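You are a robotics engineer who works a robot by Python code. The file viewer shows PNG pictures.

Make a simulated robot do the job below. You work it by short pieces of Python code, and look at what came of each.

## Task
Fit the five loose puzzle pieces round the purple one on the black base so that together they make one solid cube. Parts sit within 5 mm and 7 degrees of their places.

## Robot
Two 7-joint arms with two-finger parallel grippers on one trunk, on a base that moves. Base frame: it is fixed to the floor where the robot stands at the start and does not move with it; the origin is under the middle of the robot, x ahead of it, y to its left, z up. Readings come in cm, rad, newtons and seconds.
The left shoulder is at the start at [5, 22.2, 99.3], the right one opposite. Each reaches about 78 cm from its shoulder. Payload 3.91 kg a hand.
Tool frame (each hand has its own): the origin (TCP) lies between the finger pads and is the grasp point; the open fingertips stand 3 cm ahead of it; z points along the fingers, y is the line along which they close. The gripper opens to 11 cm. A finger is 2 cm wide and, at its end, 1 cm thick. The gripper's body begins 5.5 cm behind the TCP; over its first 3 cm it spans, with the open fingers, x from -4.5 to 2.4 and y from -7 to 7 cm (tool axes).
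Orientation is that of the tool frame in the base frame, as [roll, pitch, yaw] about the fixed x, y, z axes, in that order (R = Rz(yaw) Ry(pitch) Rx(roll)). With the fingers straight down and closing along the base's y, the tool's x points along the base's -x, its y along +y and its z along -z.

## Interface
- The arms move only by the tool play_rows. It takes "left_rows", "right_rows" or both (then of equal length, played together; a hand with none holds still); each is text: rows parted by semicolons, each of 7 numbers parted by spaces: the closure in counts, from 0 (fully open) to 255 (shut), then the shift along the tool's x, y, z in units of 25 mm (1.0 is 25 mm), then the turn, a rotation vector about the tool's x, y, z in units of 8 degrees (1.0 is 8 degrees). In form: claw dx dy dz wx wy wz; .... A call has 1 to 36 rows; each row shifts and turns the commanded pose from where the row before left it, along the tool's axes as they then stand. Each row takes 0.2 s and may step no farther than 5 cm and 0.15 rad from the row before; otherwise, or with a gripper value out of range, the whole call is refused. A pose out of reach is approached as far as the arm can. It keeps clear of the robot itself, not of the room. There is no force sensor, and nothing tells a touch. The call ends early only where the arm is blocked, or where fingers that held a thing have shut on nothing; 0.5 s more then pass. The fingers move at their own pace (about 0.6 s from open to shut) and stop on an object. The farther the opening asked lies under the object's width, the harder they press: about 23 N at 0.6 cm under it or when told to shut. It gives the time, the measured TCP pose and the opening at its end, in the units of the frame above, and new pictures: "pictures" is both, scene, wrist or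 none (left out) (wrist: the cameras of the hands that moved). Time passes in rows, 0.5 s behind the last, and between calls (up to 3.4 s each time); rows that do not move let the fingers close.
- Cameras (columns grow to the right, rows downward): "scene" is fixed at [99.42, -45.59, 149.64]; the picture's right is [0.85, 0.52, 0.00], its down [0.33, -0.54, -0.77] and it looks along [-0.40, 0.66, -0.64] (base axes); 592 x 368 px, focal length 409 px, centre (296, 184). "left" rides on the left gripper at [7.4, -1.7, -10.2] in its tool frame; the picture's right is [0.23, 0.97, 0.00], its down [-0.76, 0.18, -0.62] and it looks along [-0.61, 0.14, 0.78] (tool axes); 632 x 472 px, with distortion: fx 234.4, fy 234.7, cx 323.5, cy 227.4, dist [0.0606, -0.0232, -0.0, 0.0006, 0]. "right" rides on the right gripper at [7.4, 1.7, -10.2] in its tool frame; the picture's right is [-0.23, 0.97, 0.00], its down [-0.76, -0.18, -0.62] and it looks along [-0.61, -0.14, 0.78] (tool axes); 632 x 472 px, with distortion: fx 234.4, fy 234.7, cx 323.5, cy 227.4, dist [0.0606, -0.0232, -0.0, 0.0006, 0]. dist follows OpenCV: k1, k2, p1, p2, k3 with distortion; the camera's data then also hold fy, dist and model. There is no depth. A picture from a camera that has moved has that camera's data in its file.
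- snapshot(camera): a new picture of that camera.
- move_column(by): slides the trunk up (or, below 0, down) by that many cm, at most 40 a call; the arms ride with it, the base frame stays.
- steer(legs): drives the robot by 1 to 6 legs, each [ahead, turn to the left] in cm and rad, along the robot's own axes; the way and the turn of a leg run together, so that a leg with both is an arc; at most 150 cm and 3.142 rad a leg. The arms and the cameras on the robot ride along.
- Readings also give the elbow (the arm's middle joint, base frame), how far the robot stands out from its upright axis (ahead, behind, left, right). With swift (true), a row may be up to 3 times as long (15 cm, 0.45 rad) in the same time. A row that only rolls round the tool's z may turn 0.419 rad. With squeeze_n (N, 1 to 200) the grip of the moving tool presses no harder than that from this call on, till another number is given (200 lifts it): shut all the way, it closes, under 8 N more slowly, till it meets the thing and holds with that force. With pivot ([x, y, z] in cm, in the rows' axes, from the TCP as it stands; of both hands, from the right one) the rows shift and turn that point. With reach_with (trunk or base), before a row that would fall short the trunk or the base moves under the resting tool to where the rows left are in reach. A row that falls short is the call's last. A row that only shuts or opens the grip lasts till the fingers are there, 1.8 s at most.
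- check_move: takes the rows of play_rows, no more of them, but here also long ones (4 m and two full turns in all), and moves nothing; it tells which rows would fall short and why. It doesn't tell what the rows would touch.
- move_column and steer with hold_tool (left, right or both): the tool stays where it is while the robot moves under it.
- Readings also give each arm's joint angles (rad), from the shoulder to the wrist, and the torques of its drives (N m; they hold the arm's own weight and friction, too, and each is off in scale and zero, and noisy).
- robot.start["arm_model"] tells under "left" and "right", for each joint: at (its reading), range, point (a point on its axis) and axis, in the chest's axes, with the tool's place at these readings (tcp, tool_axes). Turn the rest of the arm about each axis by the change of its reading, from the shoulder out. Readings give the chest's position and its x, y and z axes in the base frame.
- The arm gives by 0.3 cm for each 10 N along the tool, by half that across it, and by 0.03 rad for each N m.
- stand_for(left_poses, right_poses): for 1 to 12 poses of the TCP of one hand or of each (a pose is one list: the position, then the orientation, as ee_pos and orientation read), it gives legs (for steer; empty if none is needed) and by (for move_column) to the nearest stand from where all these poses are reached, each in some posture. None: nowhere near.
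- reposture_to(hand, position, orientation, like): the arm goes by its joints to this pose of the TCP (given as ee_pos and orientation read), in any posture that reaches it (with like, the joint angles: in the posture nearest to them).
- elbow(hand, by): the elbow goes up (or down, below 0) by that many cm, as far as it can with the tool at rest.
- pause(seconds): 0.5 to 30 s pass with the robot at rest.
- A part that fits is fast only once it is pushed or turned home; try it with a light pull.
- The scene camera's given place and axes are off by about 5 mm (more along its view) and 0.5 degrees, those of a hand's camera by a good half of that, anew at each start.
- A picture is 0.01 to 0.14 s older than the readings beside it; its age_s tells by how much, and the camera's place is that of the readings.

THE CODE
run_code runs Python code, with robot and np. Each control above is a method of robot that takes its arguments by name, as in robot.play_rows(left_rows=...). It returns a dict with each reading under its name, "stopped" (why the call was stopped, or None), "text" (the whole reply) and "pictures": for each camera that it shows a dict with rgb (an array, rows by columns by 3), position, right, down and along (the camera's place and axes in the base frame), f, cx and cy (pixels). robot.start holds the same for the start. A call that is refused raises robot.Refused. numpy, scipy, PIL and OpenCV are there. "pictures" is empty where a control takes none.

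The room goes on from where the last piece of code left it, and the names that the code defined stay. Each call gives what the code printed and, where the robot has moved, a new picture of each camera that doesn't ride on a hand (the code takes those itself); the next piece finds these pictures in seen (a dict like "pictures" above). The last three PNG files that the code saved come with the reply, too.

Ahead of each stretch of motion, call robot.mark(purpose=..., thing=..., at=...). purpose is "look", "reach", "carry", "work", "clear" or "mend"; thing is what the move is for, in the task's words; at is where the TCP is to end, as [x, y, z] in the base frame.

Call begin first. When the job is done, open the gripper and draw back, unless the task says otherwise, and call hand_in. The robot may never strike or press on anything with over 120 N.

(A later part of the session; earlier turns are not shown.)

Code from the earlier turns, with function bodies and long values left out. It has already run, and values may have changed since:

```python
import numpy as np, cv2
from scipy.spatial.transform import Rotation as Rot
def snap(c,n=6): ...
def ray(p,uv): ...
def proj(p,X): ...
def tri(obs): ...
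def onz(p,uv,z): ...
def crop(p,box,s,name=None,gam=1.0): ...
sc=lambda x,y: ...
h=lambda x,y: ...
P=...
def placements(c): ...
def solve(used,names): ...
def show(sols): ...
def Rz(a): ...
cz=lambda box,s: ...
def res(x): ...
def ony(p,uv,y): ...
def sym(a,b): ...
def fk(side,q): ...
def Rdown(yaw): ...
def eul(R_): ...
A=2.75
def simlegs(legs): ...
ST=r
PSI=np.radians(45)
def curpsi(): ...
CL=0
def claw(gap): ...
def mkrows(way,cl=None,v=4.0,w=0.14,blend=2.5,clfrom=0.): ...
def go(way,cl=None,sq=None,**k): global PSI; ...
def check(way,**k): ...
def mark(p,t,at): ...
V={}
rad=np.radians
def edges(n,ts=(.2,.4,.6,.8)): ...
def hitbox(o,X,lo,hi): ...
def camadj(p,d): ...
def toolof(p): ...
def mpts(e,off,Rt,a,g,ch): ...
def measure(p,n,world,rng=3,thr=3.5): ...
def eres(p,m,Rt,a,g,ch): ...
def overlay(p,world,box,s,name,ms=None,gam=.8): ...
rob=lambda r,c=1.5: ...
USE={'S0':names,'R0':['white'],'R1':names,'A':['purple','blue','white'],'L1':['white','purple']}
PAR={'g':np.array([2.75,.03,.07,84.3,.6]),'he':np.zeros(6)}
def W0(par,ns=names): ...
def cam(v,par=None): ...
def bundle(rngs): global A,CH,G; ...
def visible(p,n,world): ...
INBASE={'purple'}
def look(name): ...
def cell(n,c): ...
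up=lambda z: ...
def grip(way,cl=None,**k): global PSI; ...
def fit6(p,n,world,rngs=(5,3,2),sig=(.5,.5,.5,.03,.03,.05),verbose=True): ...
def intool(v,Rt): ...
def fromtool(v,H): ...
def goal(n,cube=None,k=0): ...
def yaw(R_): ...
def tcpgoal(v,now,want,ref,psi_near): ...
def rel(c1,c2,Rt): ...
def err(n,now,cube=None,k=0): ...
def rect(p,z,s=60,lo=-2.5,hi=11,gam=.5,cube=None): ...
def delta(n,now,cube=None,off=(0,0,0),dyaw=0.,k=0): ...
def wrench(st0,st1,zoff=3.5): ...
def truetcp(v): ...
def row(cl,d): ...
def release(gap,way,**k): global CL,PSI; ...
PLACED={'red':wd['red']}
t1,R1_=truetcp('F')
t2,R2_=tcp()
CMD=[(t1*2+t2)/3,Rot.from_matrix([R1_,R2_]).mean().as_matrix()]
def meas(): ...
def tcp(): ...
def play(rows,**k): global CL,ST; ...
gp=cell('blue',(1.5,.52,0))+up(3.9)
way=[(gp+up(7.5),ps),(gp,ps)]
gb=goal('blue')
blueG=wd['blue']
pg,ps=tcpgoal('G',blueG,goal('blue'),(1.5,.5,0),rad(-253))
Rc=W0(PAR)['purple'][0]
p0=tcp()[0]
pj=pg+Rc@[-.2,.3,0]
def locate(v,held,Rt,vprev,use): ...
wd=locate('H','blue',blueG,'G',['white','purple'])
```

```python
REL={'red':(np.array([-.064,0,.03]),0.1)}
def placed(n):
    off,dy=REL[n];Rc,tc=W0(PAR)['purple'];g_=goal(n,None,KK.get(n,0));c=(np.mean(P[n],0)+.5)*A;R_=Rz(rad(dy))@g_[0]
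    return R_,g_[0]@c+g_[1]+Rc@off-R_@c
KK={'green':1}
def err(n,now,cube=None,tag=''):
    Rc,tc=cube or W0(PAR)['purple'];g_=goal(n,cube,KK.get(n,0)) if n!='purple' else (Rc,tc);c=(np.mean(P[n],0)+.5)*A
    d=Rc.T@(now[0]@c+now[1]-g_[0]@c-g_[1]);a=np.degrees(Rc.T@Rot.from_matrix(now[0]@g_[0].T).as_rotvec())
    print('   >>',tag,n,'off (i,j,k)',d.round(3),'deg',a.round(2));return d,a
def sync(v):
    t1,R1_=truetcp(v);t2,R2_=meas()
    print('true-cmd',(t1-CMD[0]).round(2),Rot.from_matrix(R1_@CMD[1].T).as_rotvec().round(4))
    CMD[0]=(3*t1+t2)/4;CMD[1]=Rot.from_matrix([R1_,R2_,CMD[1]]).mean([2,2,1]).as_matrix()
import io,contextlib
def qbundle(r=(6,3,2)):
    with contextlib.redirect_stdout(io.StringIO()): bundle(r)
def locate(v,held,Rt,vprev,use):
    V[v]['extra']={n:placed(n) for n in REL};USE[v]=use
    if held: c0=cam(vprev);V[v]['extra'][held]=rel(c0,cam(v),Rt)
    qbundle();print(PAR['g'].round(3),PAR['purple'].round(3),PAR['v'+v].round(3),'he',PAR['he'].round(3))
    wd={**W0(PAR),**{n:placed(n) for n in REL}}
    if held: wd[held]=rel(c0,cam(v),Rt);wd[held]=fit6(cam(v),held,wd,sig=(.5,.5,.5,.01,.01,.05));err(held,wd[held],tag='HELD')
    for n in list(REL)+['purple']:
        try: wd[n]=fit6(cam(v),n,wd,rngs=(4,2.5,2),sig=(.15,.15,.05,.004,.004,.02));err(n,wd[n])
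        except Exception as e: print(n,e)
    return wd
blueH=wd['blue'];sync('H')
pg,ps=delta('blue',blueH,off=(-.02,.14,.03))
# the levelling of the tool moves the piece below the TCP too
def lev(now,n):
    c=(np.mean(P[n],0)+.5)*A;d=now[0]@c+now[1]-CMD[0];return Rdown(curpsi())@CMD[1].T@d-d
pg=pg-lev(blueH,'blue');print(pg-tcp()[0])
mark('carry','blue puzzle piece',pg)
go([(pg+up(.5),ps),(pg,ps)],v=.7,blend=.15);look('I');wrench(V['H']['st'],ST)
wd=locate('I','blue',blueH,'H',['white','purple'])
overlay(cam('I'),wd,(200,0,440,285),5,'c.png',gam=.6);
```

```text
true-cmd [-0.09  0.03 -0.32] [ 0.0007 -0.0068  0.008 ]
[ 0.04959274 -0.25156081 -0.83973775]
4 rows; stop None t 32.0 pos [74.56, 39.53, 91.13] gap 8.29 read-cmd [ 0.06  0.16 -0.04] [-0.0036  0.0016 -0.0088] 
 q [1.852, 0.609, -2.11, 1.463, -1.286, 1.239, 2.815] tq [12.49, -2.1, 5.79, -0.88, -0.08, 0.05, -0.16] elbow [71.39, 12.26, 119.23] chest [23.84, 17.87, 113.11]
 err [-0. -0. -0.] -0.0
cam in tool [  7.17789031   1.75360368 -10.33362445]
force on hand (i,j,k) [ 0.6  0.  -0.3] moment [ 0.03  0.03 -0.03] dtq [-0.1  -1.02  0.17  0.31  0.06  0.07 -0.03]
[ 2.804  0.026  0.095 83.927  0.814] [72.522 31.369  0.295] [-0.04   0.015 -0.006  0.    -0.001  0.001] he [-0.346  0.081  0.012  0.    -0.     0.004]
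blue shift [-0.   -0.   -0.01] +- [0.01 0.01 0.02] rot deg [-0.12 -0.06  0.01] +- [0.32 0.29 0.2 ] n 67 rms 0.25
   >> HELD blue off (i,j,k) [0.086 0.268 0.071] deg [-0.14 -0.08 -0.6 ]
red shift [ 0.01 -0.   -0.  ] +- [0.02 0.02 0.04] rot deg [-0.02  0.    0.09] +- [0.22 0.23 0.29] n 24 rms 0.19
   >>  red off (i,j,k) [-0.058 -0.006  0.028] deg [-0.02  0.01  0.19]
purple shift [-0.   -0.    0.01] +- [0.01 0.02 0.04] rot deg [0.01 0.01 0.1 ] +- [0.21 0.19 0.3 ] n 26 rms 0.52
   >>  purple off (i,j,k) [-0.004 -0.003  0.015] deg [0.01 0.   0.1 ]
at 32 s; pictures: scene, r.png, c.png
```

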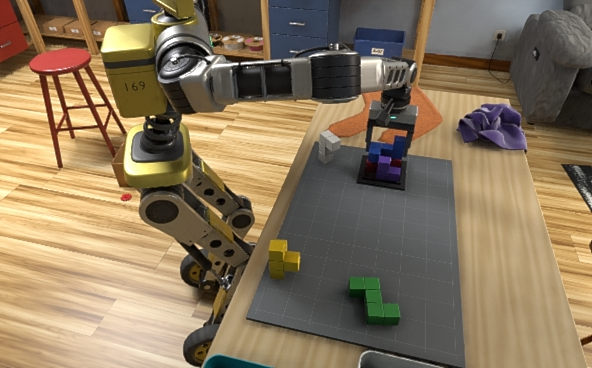

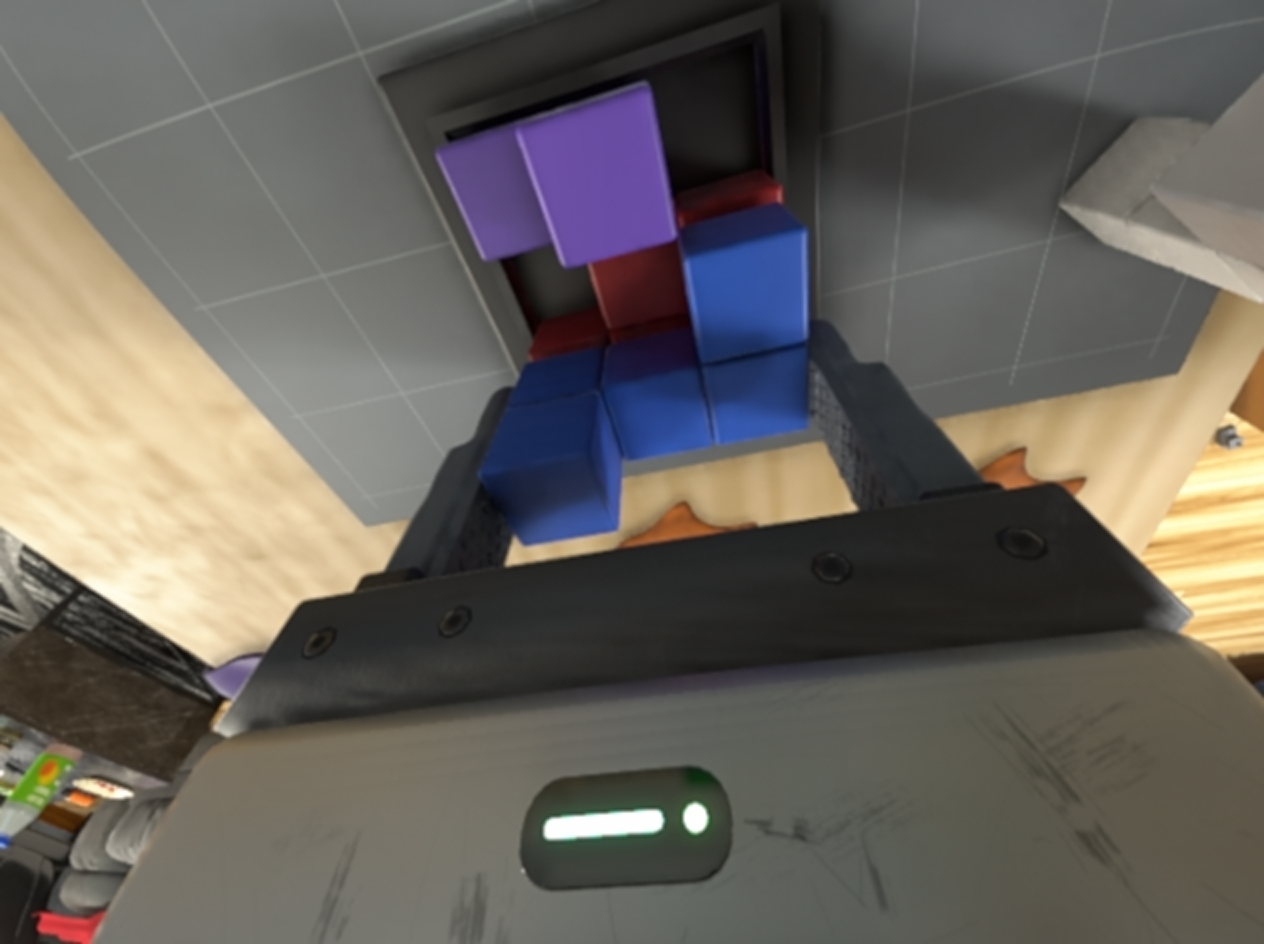

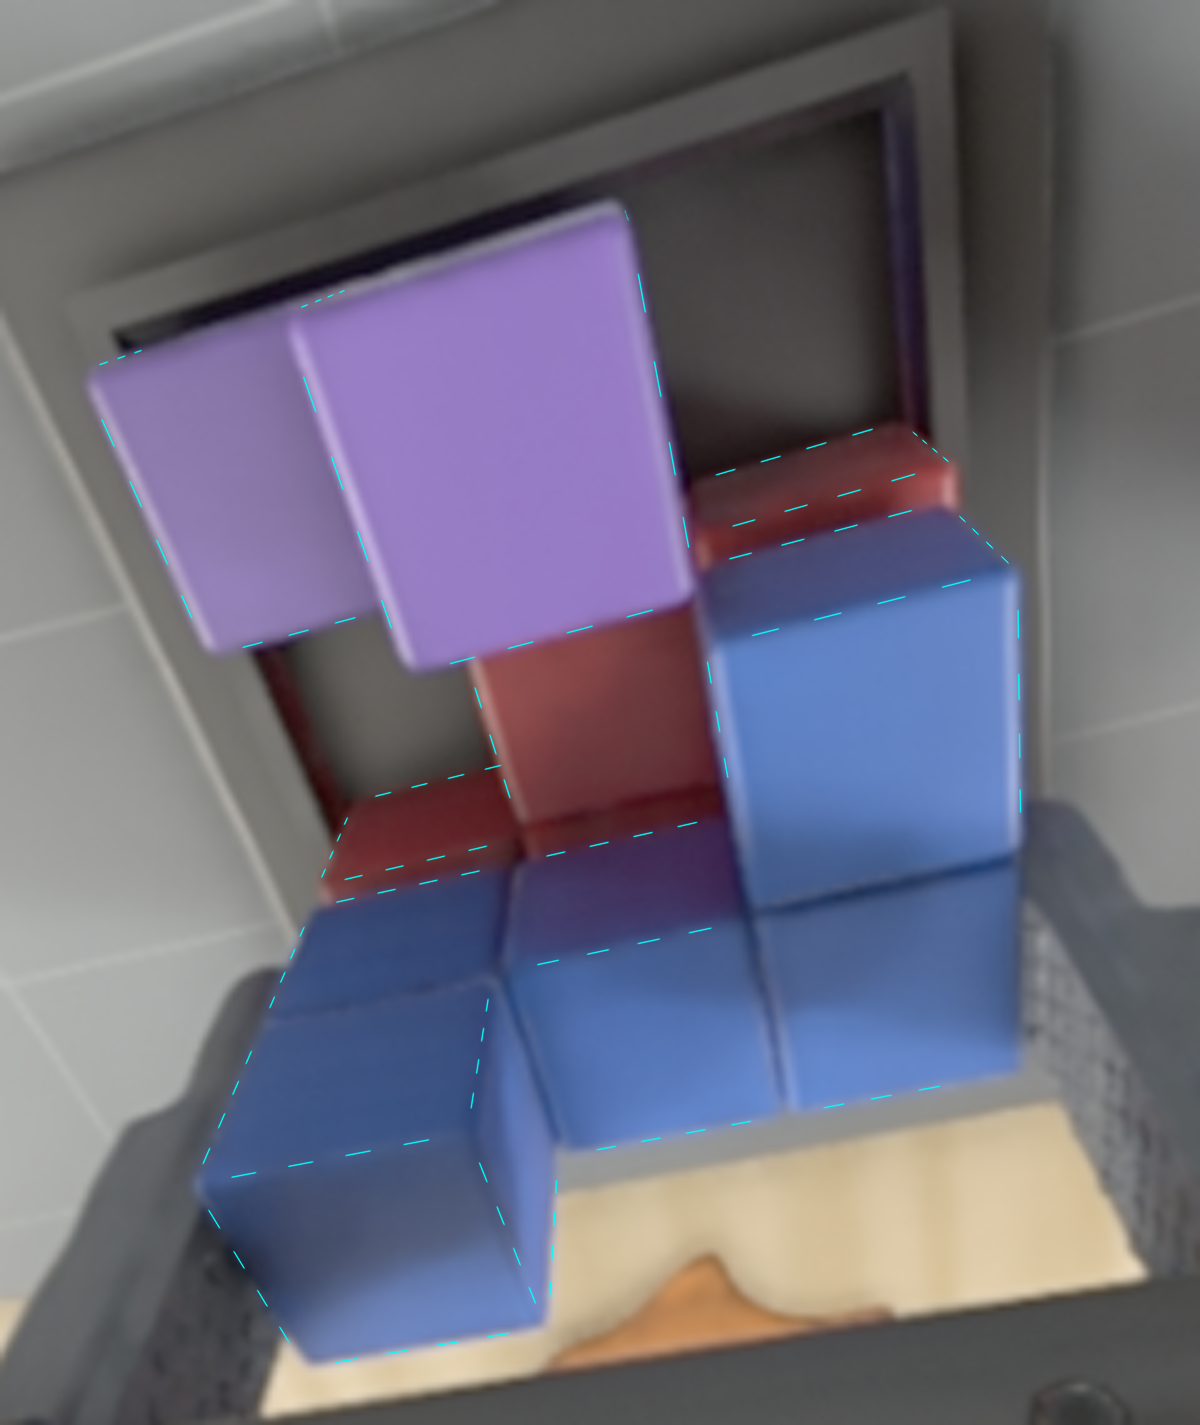

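```python
blueI=wd['blue']
def nudge(d,dyaw=0.,n=1):
    global PSI
    Rc=W0(PAR)['purple'][0];PSI+=rad(dyaw)
    play(['%d '%CL+' '.join('%.5f'%x for x in np.r_[CMD[1].T@(Rc@np.array(d))/2.5,0,0,-dyaw/8]/n)]*n)
mark('carry','blue puzzle piece',CMD[0]+Rc@[-.11,-.12,-.04])
nudge([-.11,-.12,-.04],.5);look('J');wrench(V['H']['st'],ST)
wd=locate('J','blue',blueI,'I',['white','purple'])
overlay(cam('J'),wd,(200,0,440,285),5,'c.png',gam=.6);
```

```text
1 rows; stop None t 32.6 pos [74.5, 39.41, 91.08] gap 8.29 read-cmd [ 0.07  0.19 -0.05] [-0.0033  0.0006 -0.0095] 
 q [1.854, 0.616, -2.11, 1.475, -1.29, 1.237, 2.812] tq [13.37, -1.27, 5.46, -0.71, -0.13, -0.02, -0.1] elbow [71.39, 12.07, 119.06] chest [23.83, 17.86, 113.11]
cam in tool [  7.17899709   1.67421632 -10.41362452]
force on hand (i,j,k) [ 0.3 -0.1  0.3] moment [0.02 0.06 0.02] dtq [ 0.78 -0.19 -0.16  0.48  0.01  0.    0.03]
[ 2.804  0.027  0.096 83.925  0.816] [72.525 31.381  0.294] [ 0.033 -0.057  0.021  0.    -0.001  0.   ] he [-0.334  0.068  0.012 -0.    -0.001  0.004]
blue shift [-0. -0.  0.] +- [0.01 0.01 0.02] rot deg [-0.08  0.05  0.03] +- [0.32 0.29 0.19] n 67 rms 0.27
   >> HELD blue off (i,j,k) [-0.051  0.094  0.03 ] deg [-0.26 -0.01 -0.03]
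red shift [-0.   -0.01  0.02] +- [0.02 0.02 0.04] rot deg [-0.09 -0.03  0.  ] +- [0.22 0.23 0.3 ] n 27 rms 0.43
   >>  red off (i,j,k) [-0.07  -0.005  0.052] deg [-0.09  0.    0.1 ]
purple shift [ 0.01  0.01 -0.02] +- [0.01 0.01 0.03] rot deg [-0.01 -0.05 -0.1 ] +- [0.21 0.19 0.28] n 25 rms 0.46
   >>  purple off (i,j,k) [ 0.008  0.006 -0.017] deg [-0.02 -0.05 -0.1 ]
at 33 s; pictures: scene, r.png, c.png
```

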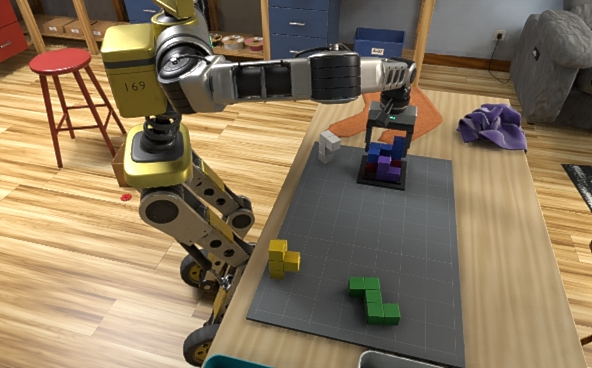

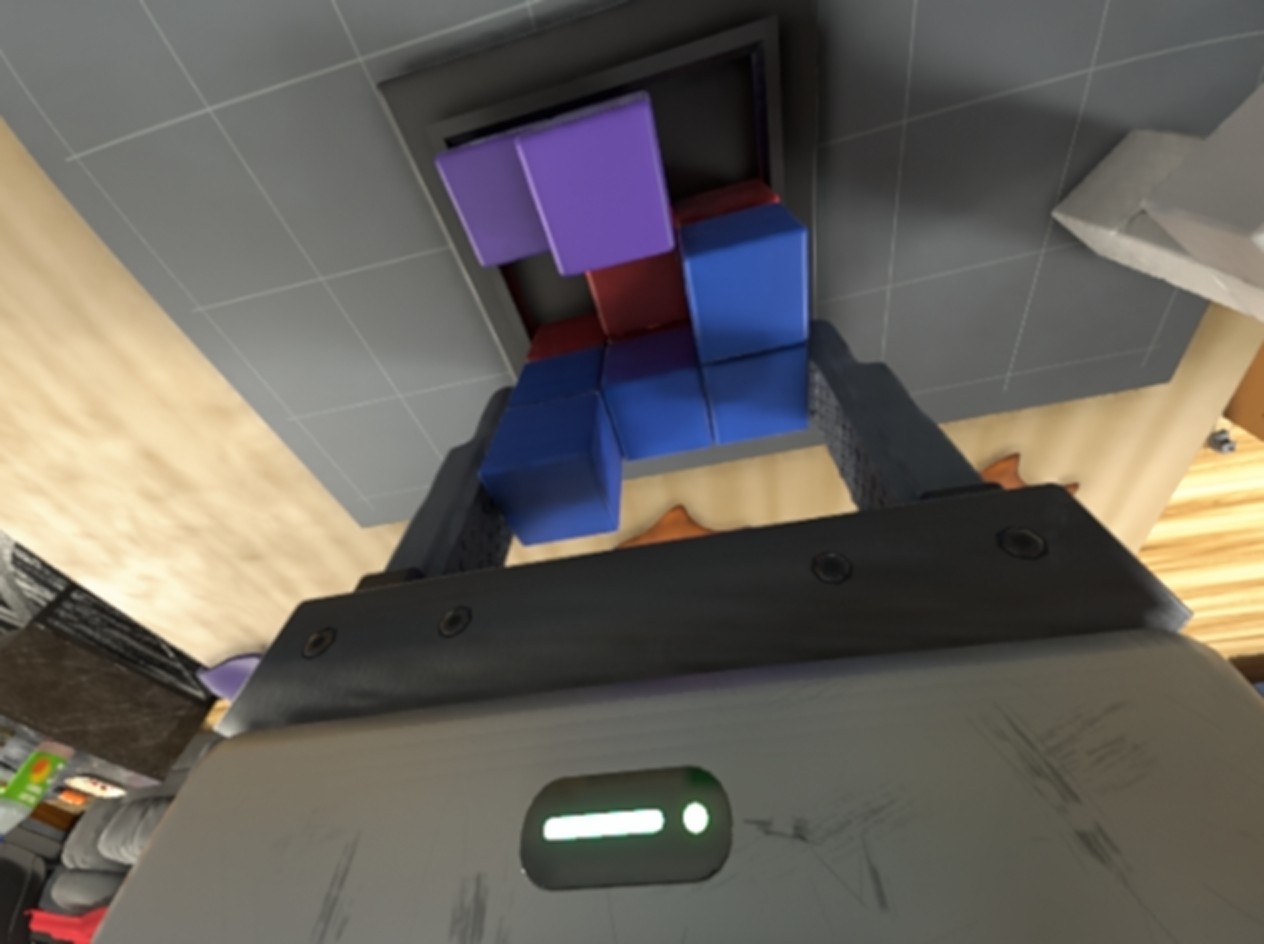

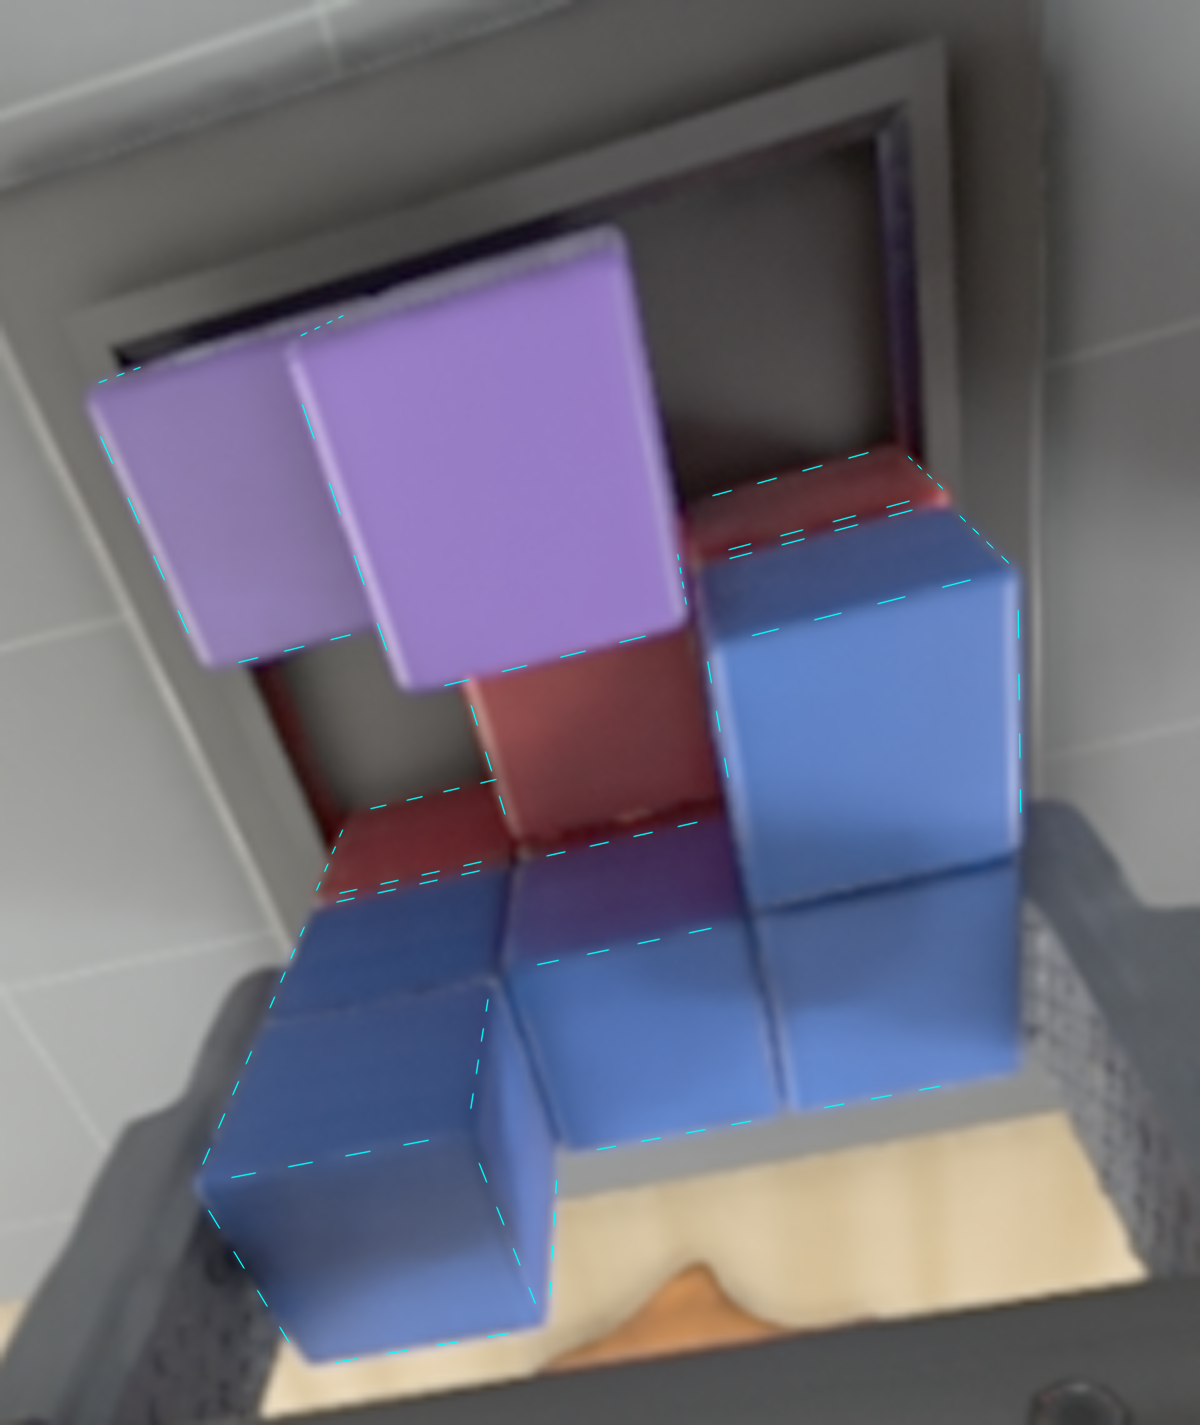

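```python
REL['blue']=(np.array([-.05,.09,.0]),0.)
sync('J');t=tcp()[0]
gp=cell('yellow',(.5,.5,0))+up(9.2);ps=PAR['yellow'][2]+np.pi/2-2*np.pi
def release_go(gap,way,nclear,thing0,thing1,gap2=None,**k):
    """open, draw back and go on; split only where the purpose changes"""
    global CL,PSI
    CL=claw(gap);mark('clear',thing0,way[0][0])
    play([row(CL,[0,0,0])]+mkrows(way[:1],v=4));PSI=way[0][1]
    if nclear: look(nclear)
    mark('reach',thing1,way[-1][0]);go(way[1:],claw(gap2 or gap),**k)
release_go(9.8,[(t+up(8),PSI),(gp+up(5),ps)],'K','blue puzzle piece','yellow puzzle piece',5.5,v=4.5);look('M')
wd=locate('K',None,None,None,['white','purple'])
overlay(cam('K'),wd,(200,0,440,285),4,'c.png',gam=.6)
USE['M']=['yellow','green'];qbundle();print(PAR['yellow'],np.degrees(PAR['yellow'][2]),PAR['vM'])
overlay(cam('M'),W0(PAR,['yellow','green']),(0,0,500,300),3,'a.png');
```

```text
true-cmd [0.02 0.1  0.08] [-0.0043  0.0005 -0.0081]
6 rows; stop None t 34.5 pos [74.37, 39.12, 99.26] gap 9.78 read-cmd [-0.09 -0.23  0.09] [ 0.0002 -0.0006  0.0005] 
 q [1.99, 0.637, -2.044, 1.475, -1.213, 1.401, 2.782] tq [12.58, -1.46, 5.56, -1.17, -0.12, 0.04, -0.06] elbow [70.88, 10.88, 122.63] chest [23.83, 17.86, 113.11]
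cam in tool [  7.43886581   1.79862435 -10.35581882]
13 rows; stop None t 37.6 pos [69.83, -4.63, 98.21] gap 5.49 read-cmd [-0.02 -0.11  0.08] [ 0.0011 -0.0023  0.003 ] 
 q [1.817, 2.239, -1.538, 2.246, -1.548, 1.84, 1.929] tq [-2.76, -3.64, 5.23, 0.62, -0.11, 0.09, -0.05] elbow [49.23, -23.24, 109.48] chest [23.9, 17.91, 113.47]
 err [-0. -0.  0.] -0.0
cam in tool [  7.50848447   1.54631638 -10.41486451]
[ 2.804  0.028  0.093 83.929  0.817] [72.525 31.387  0.294] [ 0.007 -0.015 -0.044 -0.    -0.     0.   ] he [-0.333  0.065  0.004 -0.    -0.001  0.004]
red shift [ 0.02 -0.03  0.01] +- [0.02 0.02 0.05] rot deg [-0.06 -0.01  0.03] +- [0.22 0.23 0.32] n 27 rms 0.23
   >>  red off (i,j,k) [-0.056 -0.031  0.043] deg [-0.06  0.01  0.13]
blue shift [ 0.02 -0.04 -0.06] +- [0.01 0.01 0.03] rot deg [ 0.06 -0.05  0.25] +- [0.2 0.2 0.2] n 75 rms 0.18
   >>  blue off (i,j,k) [-0.046  0.048 -0.063] deg [ 0.05 -0.07  0.25]
purple shift [-0. -0.  0.] +- [0.02 0.02 0.05] rot deg [-0.02  0.01  0.  ] +- [0.22 0.21 0.38] n 24 rms 0.41
   >>  purple off (i,j,k) [-0.    -0.001  0.004] deg [-0.01  0.01  0.  ]
[69.27570155 -6.36292805  0.43074896] 24.68009719998933 [ 0.0911109  -0.02493642  0.03301014  0.00005168  0.00159779  0.00101621]
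at 38 s; pictures: scene, r.png, c.png, a.png
```

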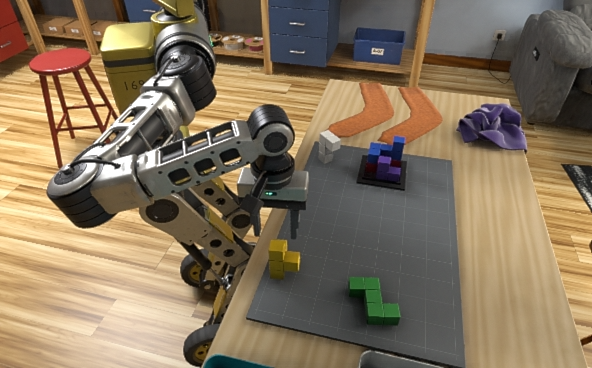

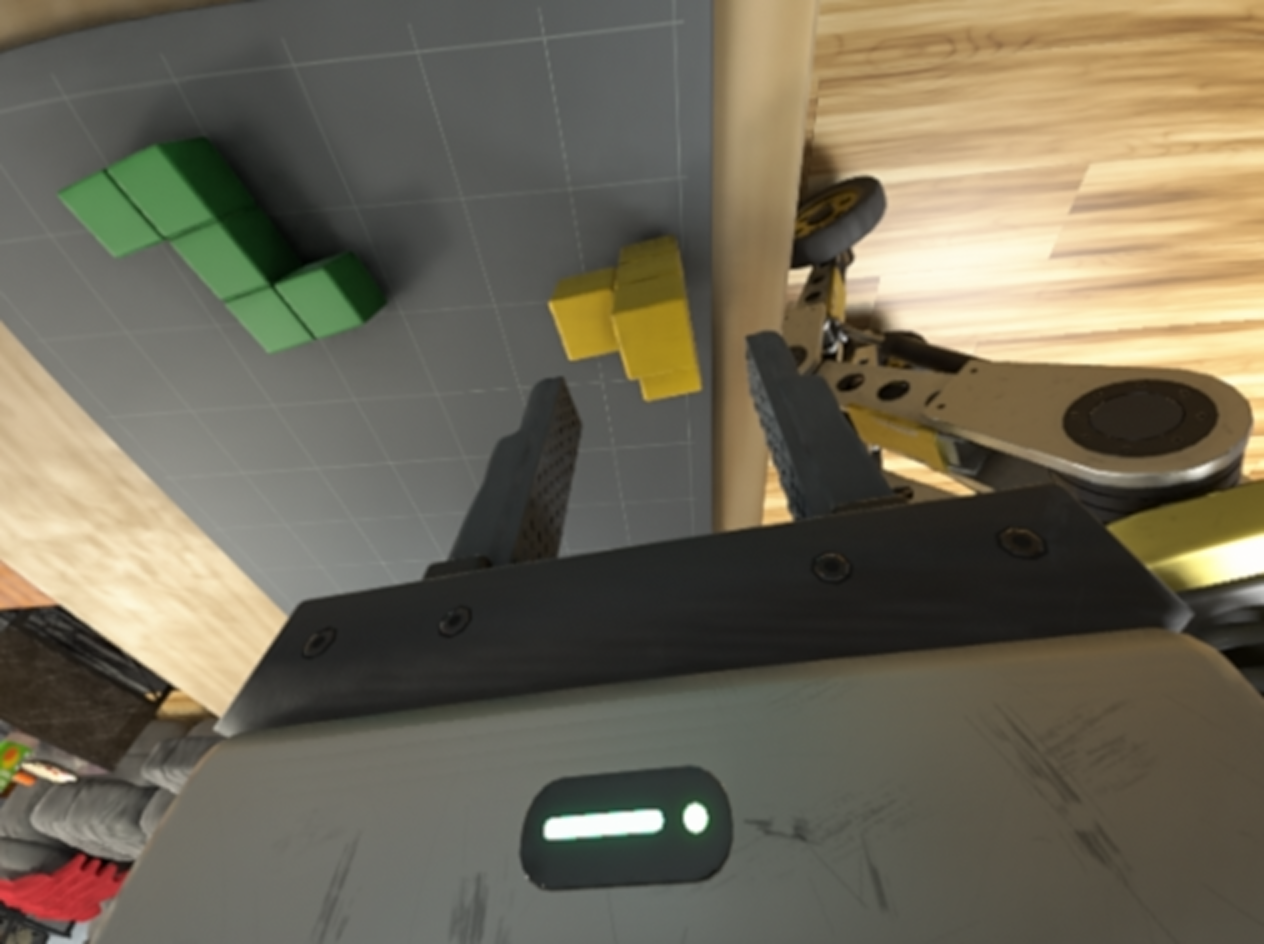

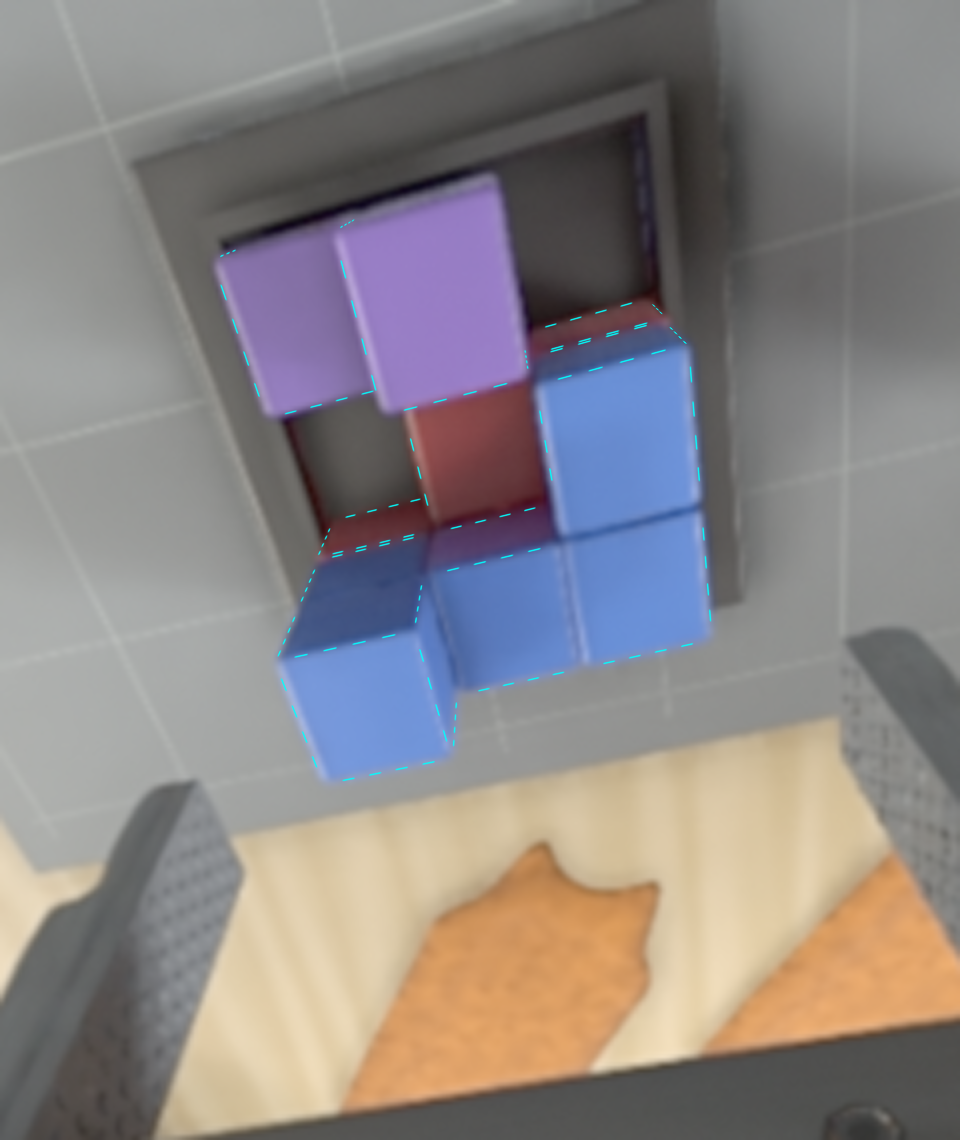

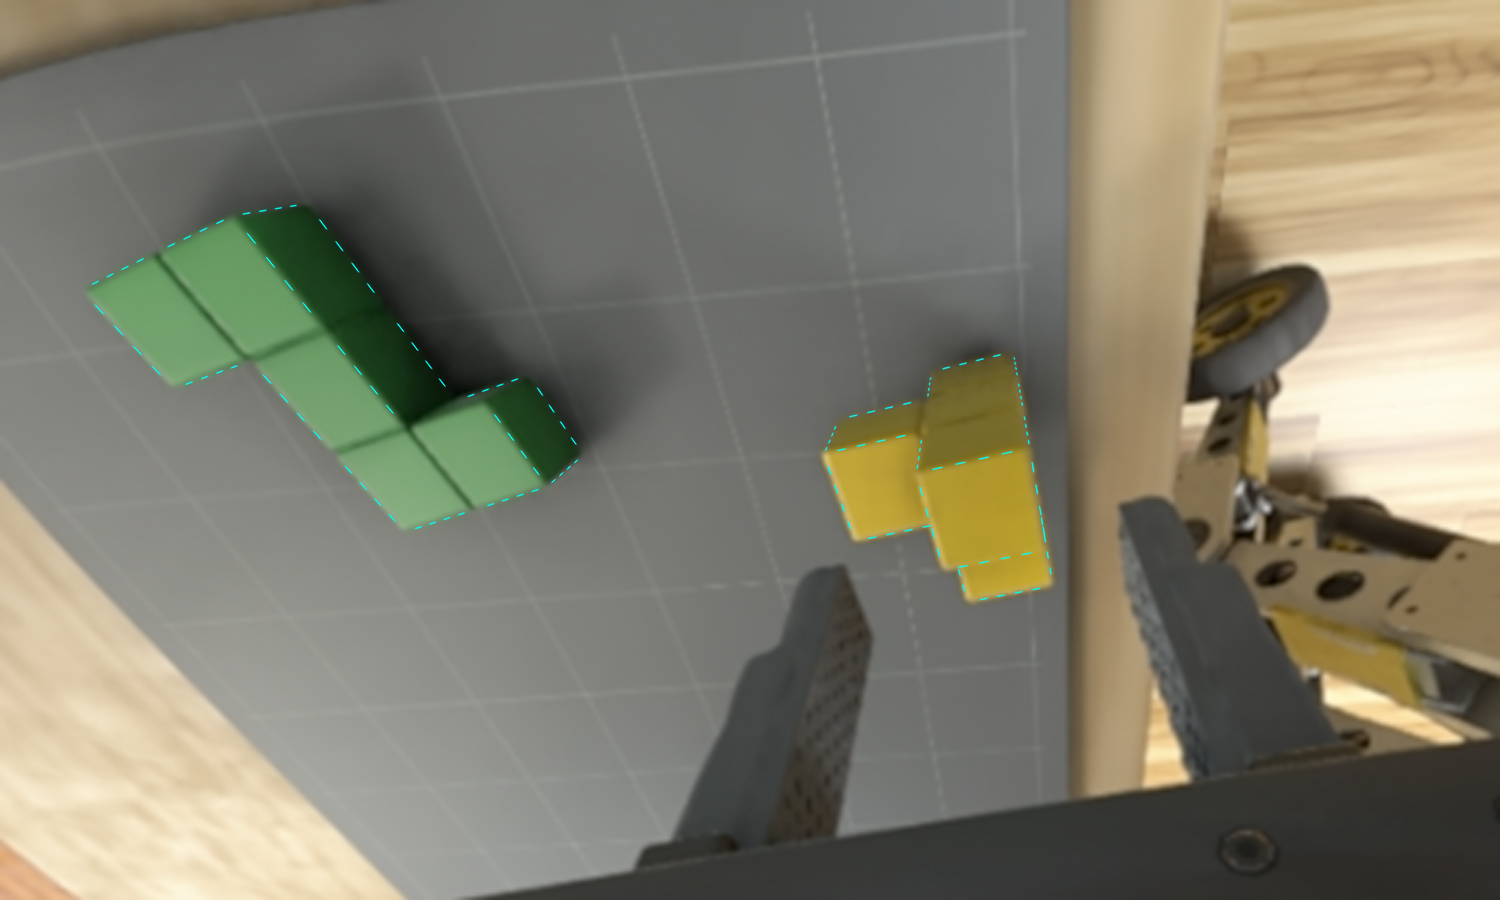

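```python
REL['blue']=(np.array([-.05,.07,-.02]),0.15);REL['red']=(np.array([-.062,-.01,.03]),0.12)
sync('M')
gp=cell('yellow',(.5,.52,0))+up(9.15);ps=PAR['yellow'][2]+np.pi/2-2*np.pi
mark('reach','yellow puzzle piece',gp)
grip([(gp,ps)],claw(4.4),v=2.5);look('N')
V['N']['extra']={'yellow':W0(PAR)['yellow']};USE['N']=['green'];qbundle()
wd=W0(PAR,['yellow','green']);wd['yellow']=fit6(cam('N'),'yellow',wd,sig=(.5,.5,.2,.01,.01,.05));yelN=wd['yellow']
overlay(cam('N'),wd,(220,100,440,300),5,'a.png');
```

```text
true-cmd [ 0.11 -0.07  0.14] [ 0.0019 -0.0003  0.0041]
6 rows; stop None t 39.3 pos [69.84, -4.59, 93.0] gap 2.67 read-cmd [-0.1  -0.13 -0.11] [0.0002 0.0019 0.002 ] 
 q [1.7, 2.264, -1.679, 2.257, -1.641, 1.618, 1.925] tq [-2.94, -1.71, 5.26, 1.11, -0.17, -0.07, -0.1] elbow [48.23, -23.47, 111.0] chest [23.93, 17.92, 113.2]
 err [-0. -0.  0.] -0.0
cam in tool [  7.3649258    1.79893679 -10.04615058]
yellow shift [-0.1  -0.06  0.07] +- [0.01 0.04 0.07] rot deg [ 0.31 -0.16  0.88] +- [0.32 0.21 0.45] n 42 rms 0.33
at 39 s; pictures: scene, r.png, a.png
```

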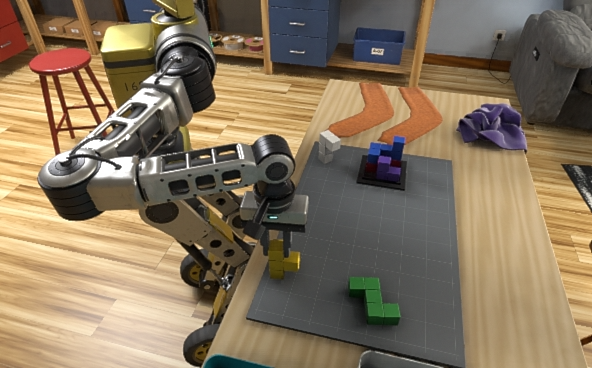

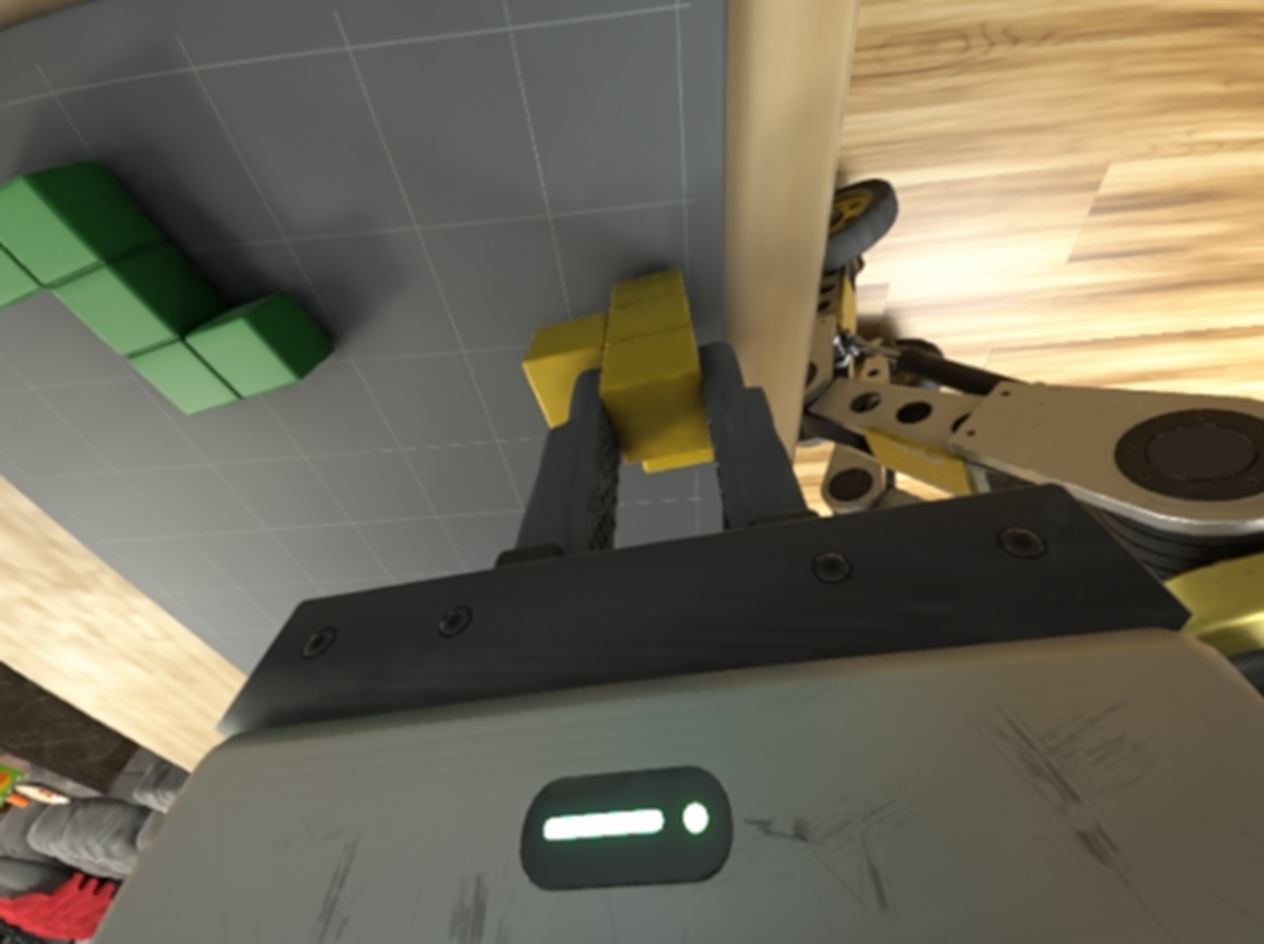

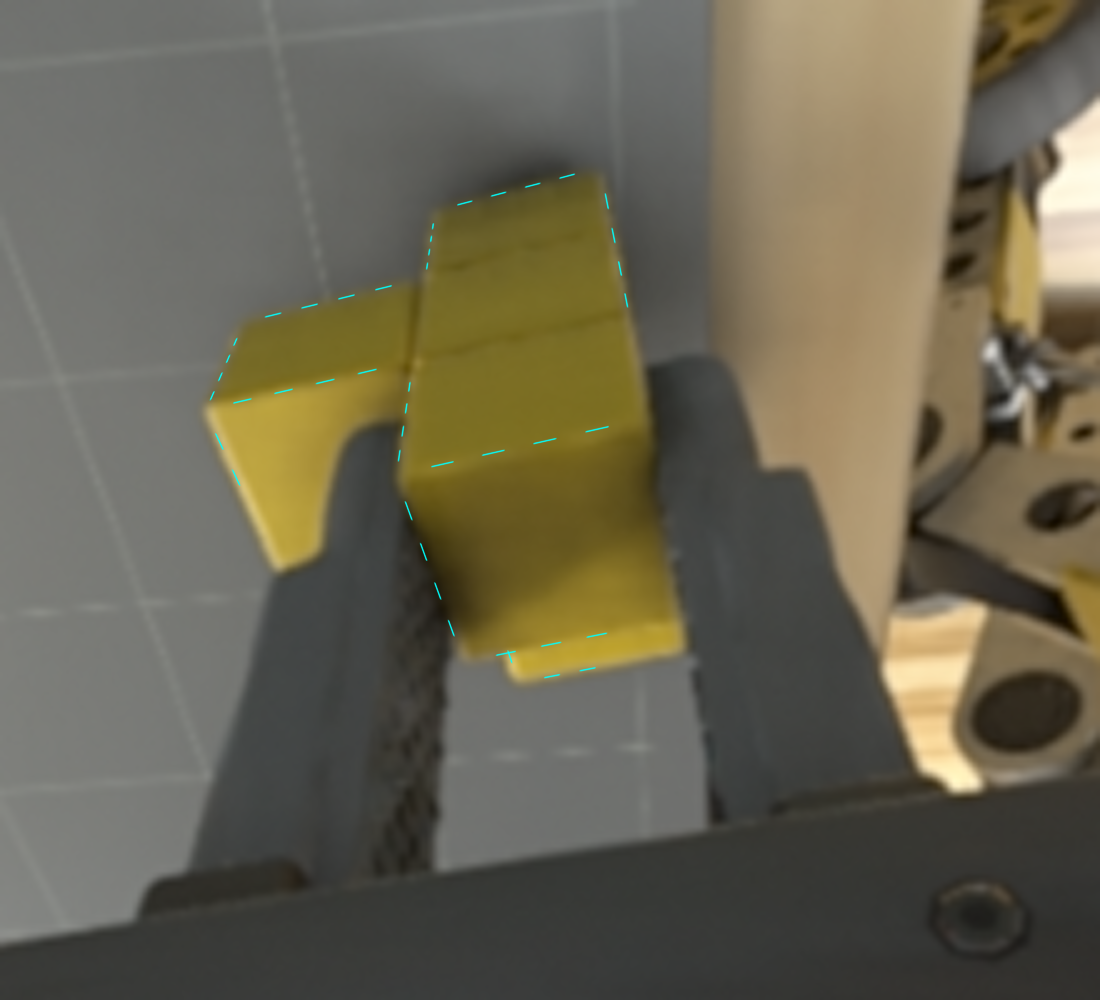

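```python
def intool(v,Rt): t,R_=truetcp(v);return R_.T@Rt[0],R_.T@(Rt[1]-t)
def square(v,n,Rt,ref,tilt=False):
    """set the piece's yaw square to the fingers"""
    t,R_=truetcp(v);H=R_.T@Rt[0];d=Rot.from_matrix(np.round(H)@H.T).as_rotvec();print('in-hand angles',-np.degrees(d).round(2),'ref',(R_.T@(Rt[0]@(np.array(ref)*A)+Rt[1]-t)).round(3))
    d[1]=0
    if not tilt:d[0]=0
    Rn=R_@Rot.from_rotvec(d).as_matrix()@H;c=np.array(ref)*A;return Rn,Rt[0]@c+Rt[1]-Rn@c
square('I','blue',blueI,(1.5,.5,.5))
yelN=square('N','yellow',yelN,(.5,.5,2.5))
wd['yellow']=yelN;yelN=fit6(cam('N'),'yellow',wd,rngs=(3,2),sig=(.5,.5,.05,.005,.005,.003));square('N','yellow',yelN,(.5,.5,2.5))
sync('N')
pg,ps=delta('yellow',yelN,off=(.05,0,0));print(pg,np.degrees(ps))
Rc=W0(PAR)['purple'][0];p0=tcp()[0]
way=[(p0+up(5),PSI+rad(5)),(pg+Rc@[1.2,-1.5,7.8],ps-rad(3)),(pg+Rc@[.4,-.4,3.5],ps)]
check(way,blend=1.5,w=.148)
mark('carry','yellow puzzle piece',pg)
go(way,blend=1.5,v=3.5,w=.148);look('O')
wd=locate('O','yellow',yelN,'N',['white','purple']);square('O','yellow',wd['yellow'],(.5,.5,2.5))
overlay(cam('O'),wd,(200,60,420,285),5,'c.png',gam=.6);
```

```text
in-hand angles [ 0.17 -0.01  0.26] ref [-0.05  -0.001  2.239]
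in-hand angles [ 0.32 -0.26 -0.81] ref [0.082 0.008 1.954]
yellow shift [-0.01  0.01  0.  ] +- [0.01 0.02 0.04] rot deg [ 0.07 -0.09  0.05] +- [0.21 0.18 0.16] n 51 rms 0.34
in-hand angles [ 0.43 -0.28 -0.05] ref [0.071 0.018 1.952]
true-cmd [-0.09 -0.06 -0.14] [-0.001   0.0002  0.0015]
[78.08226974 37.42238271 93.72092007] -73.06082275160774
every row is in reach
25 rows; stop None t 44.7 pos [78.81, 37.22, 97.36] gap 2.67 read-cmd [0.23 0.06 0.14] [-0.0005 -0.0018 -0.0064] 
 q [1.599, 0.75, -1.518, 1.388, -1.566, 1.644, -0.431] tq [13.49, -1.23, 6.17, 0.46, -0.03, 0.02, -0.12] elbow [73.01, 8.81, 114.0] chest [23.92, 17.97, 113.42]
 err [-0. -0.  0.] 0.0
cam in tool [  7.30510345   2.07687164 -10.18905021]
[ 2.796  0.028  0.082 83.963  0.818] [72.555 31.392  0.297] [-0.032  0.031 -0.03  -0.001 -0.001 -0.001] he [-0.33   0.066 -0.007 -0.001  0.001  0.002]
yellow shift [0.   0.06 0.06] +- [0.01 0.03 0.05] rot deg [-0.05 -0.03  0.13] +- [0.27 0.21 0.4 ] n 43 rms 0.34
   >> HELD yellow off (i,j,k) [ 0.765 -0.373  3.553] deg [-0.41  0.32 -0.26]
red shift [-0.02  0.02  0.  ] +- [0.09 0.04 0.05] rot deg [-0.   -0.   -0.06] +- [0.23 0.23 0.28] n 14 rms 0.05
   >>  red off (i,j,k) [-0.075  0.015  0.03 ] deg [-0.    0.    0.06]
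blue shift [0.05 0.   0.01] +- [0.01 0.01 0.03] rot deg [-0.13 -0.12  0.03] +- [0.16 0.18 0.17] n 68 rms 0.29
   >>  blue off (i,j,k) [-0.006  0.06  -0.005] deg [-0.15 -0.08  0.18]
purple 'NoneType' object is not subscriptable
in-hand angles [ 0.41 -0.35 -0.18] ref [0.134 0.031 1.889]
at 45 s; pictures: scene, r.png, c.png
```

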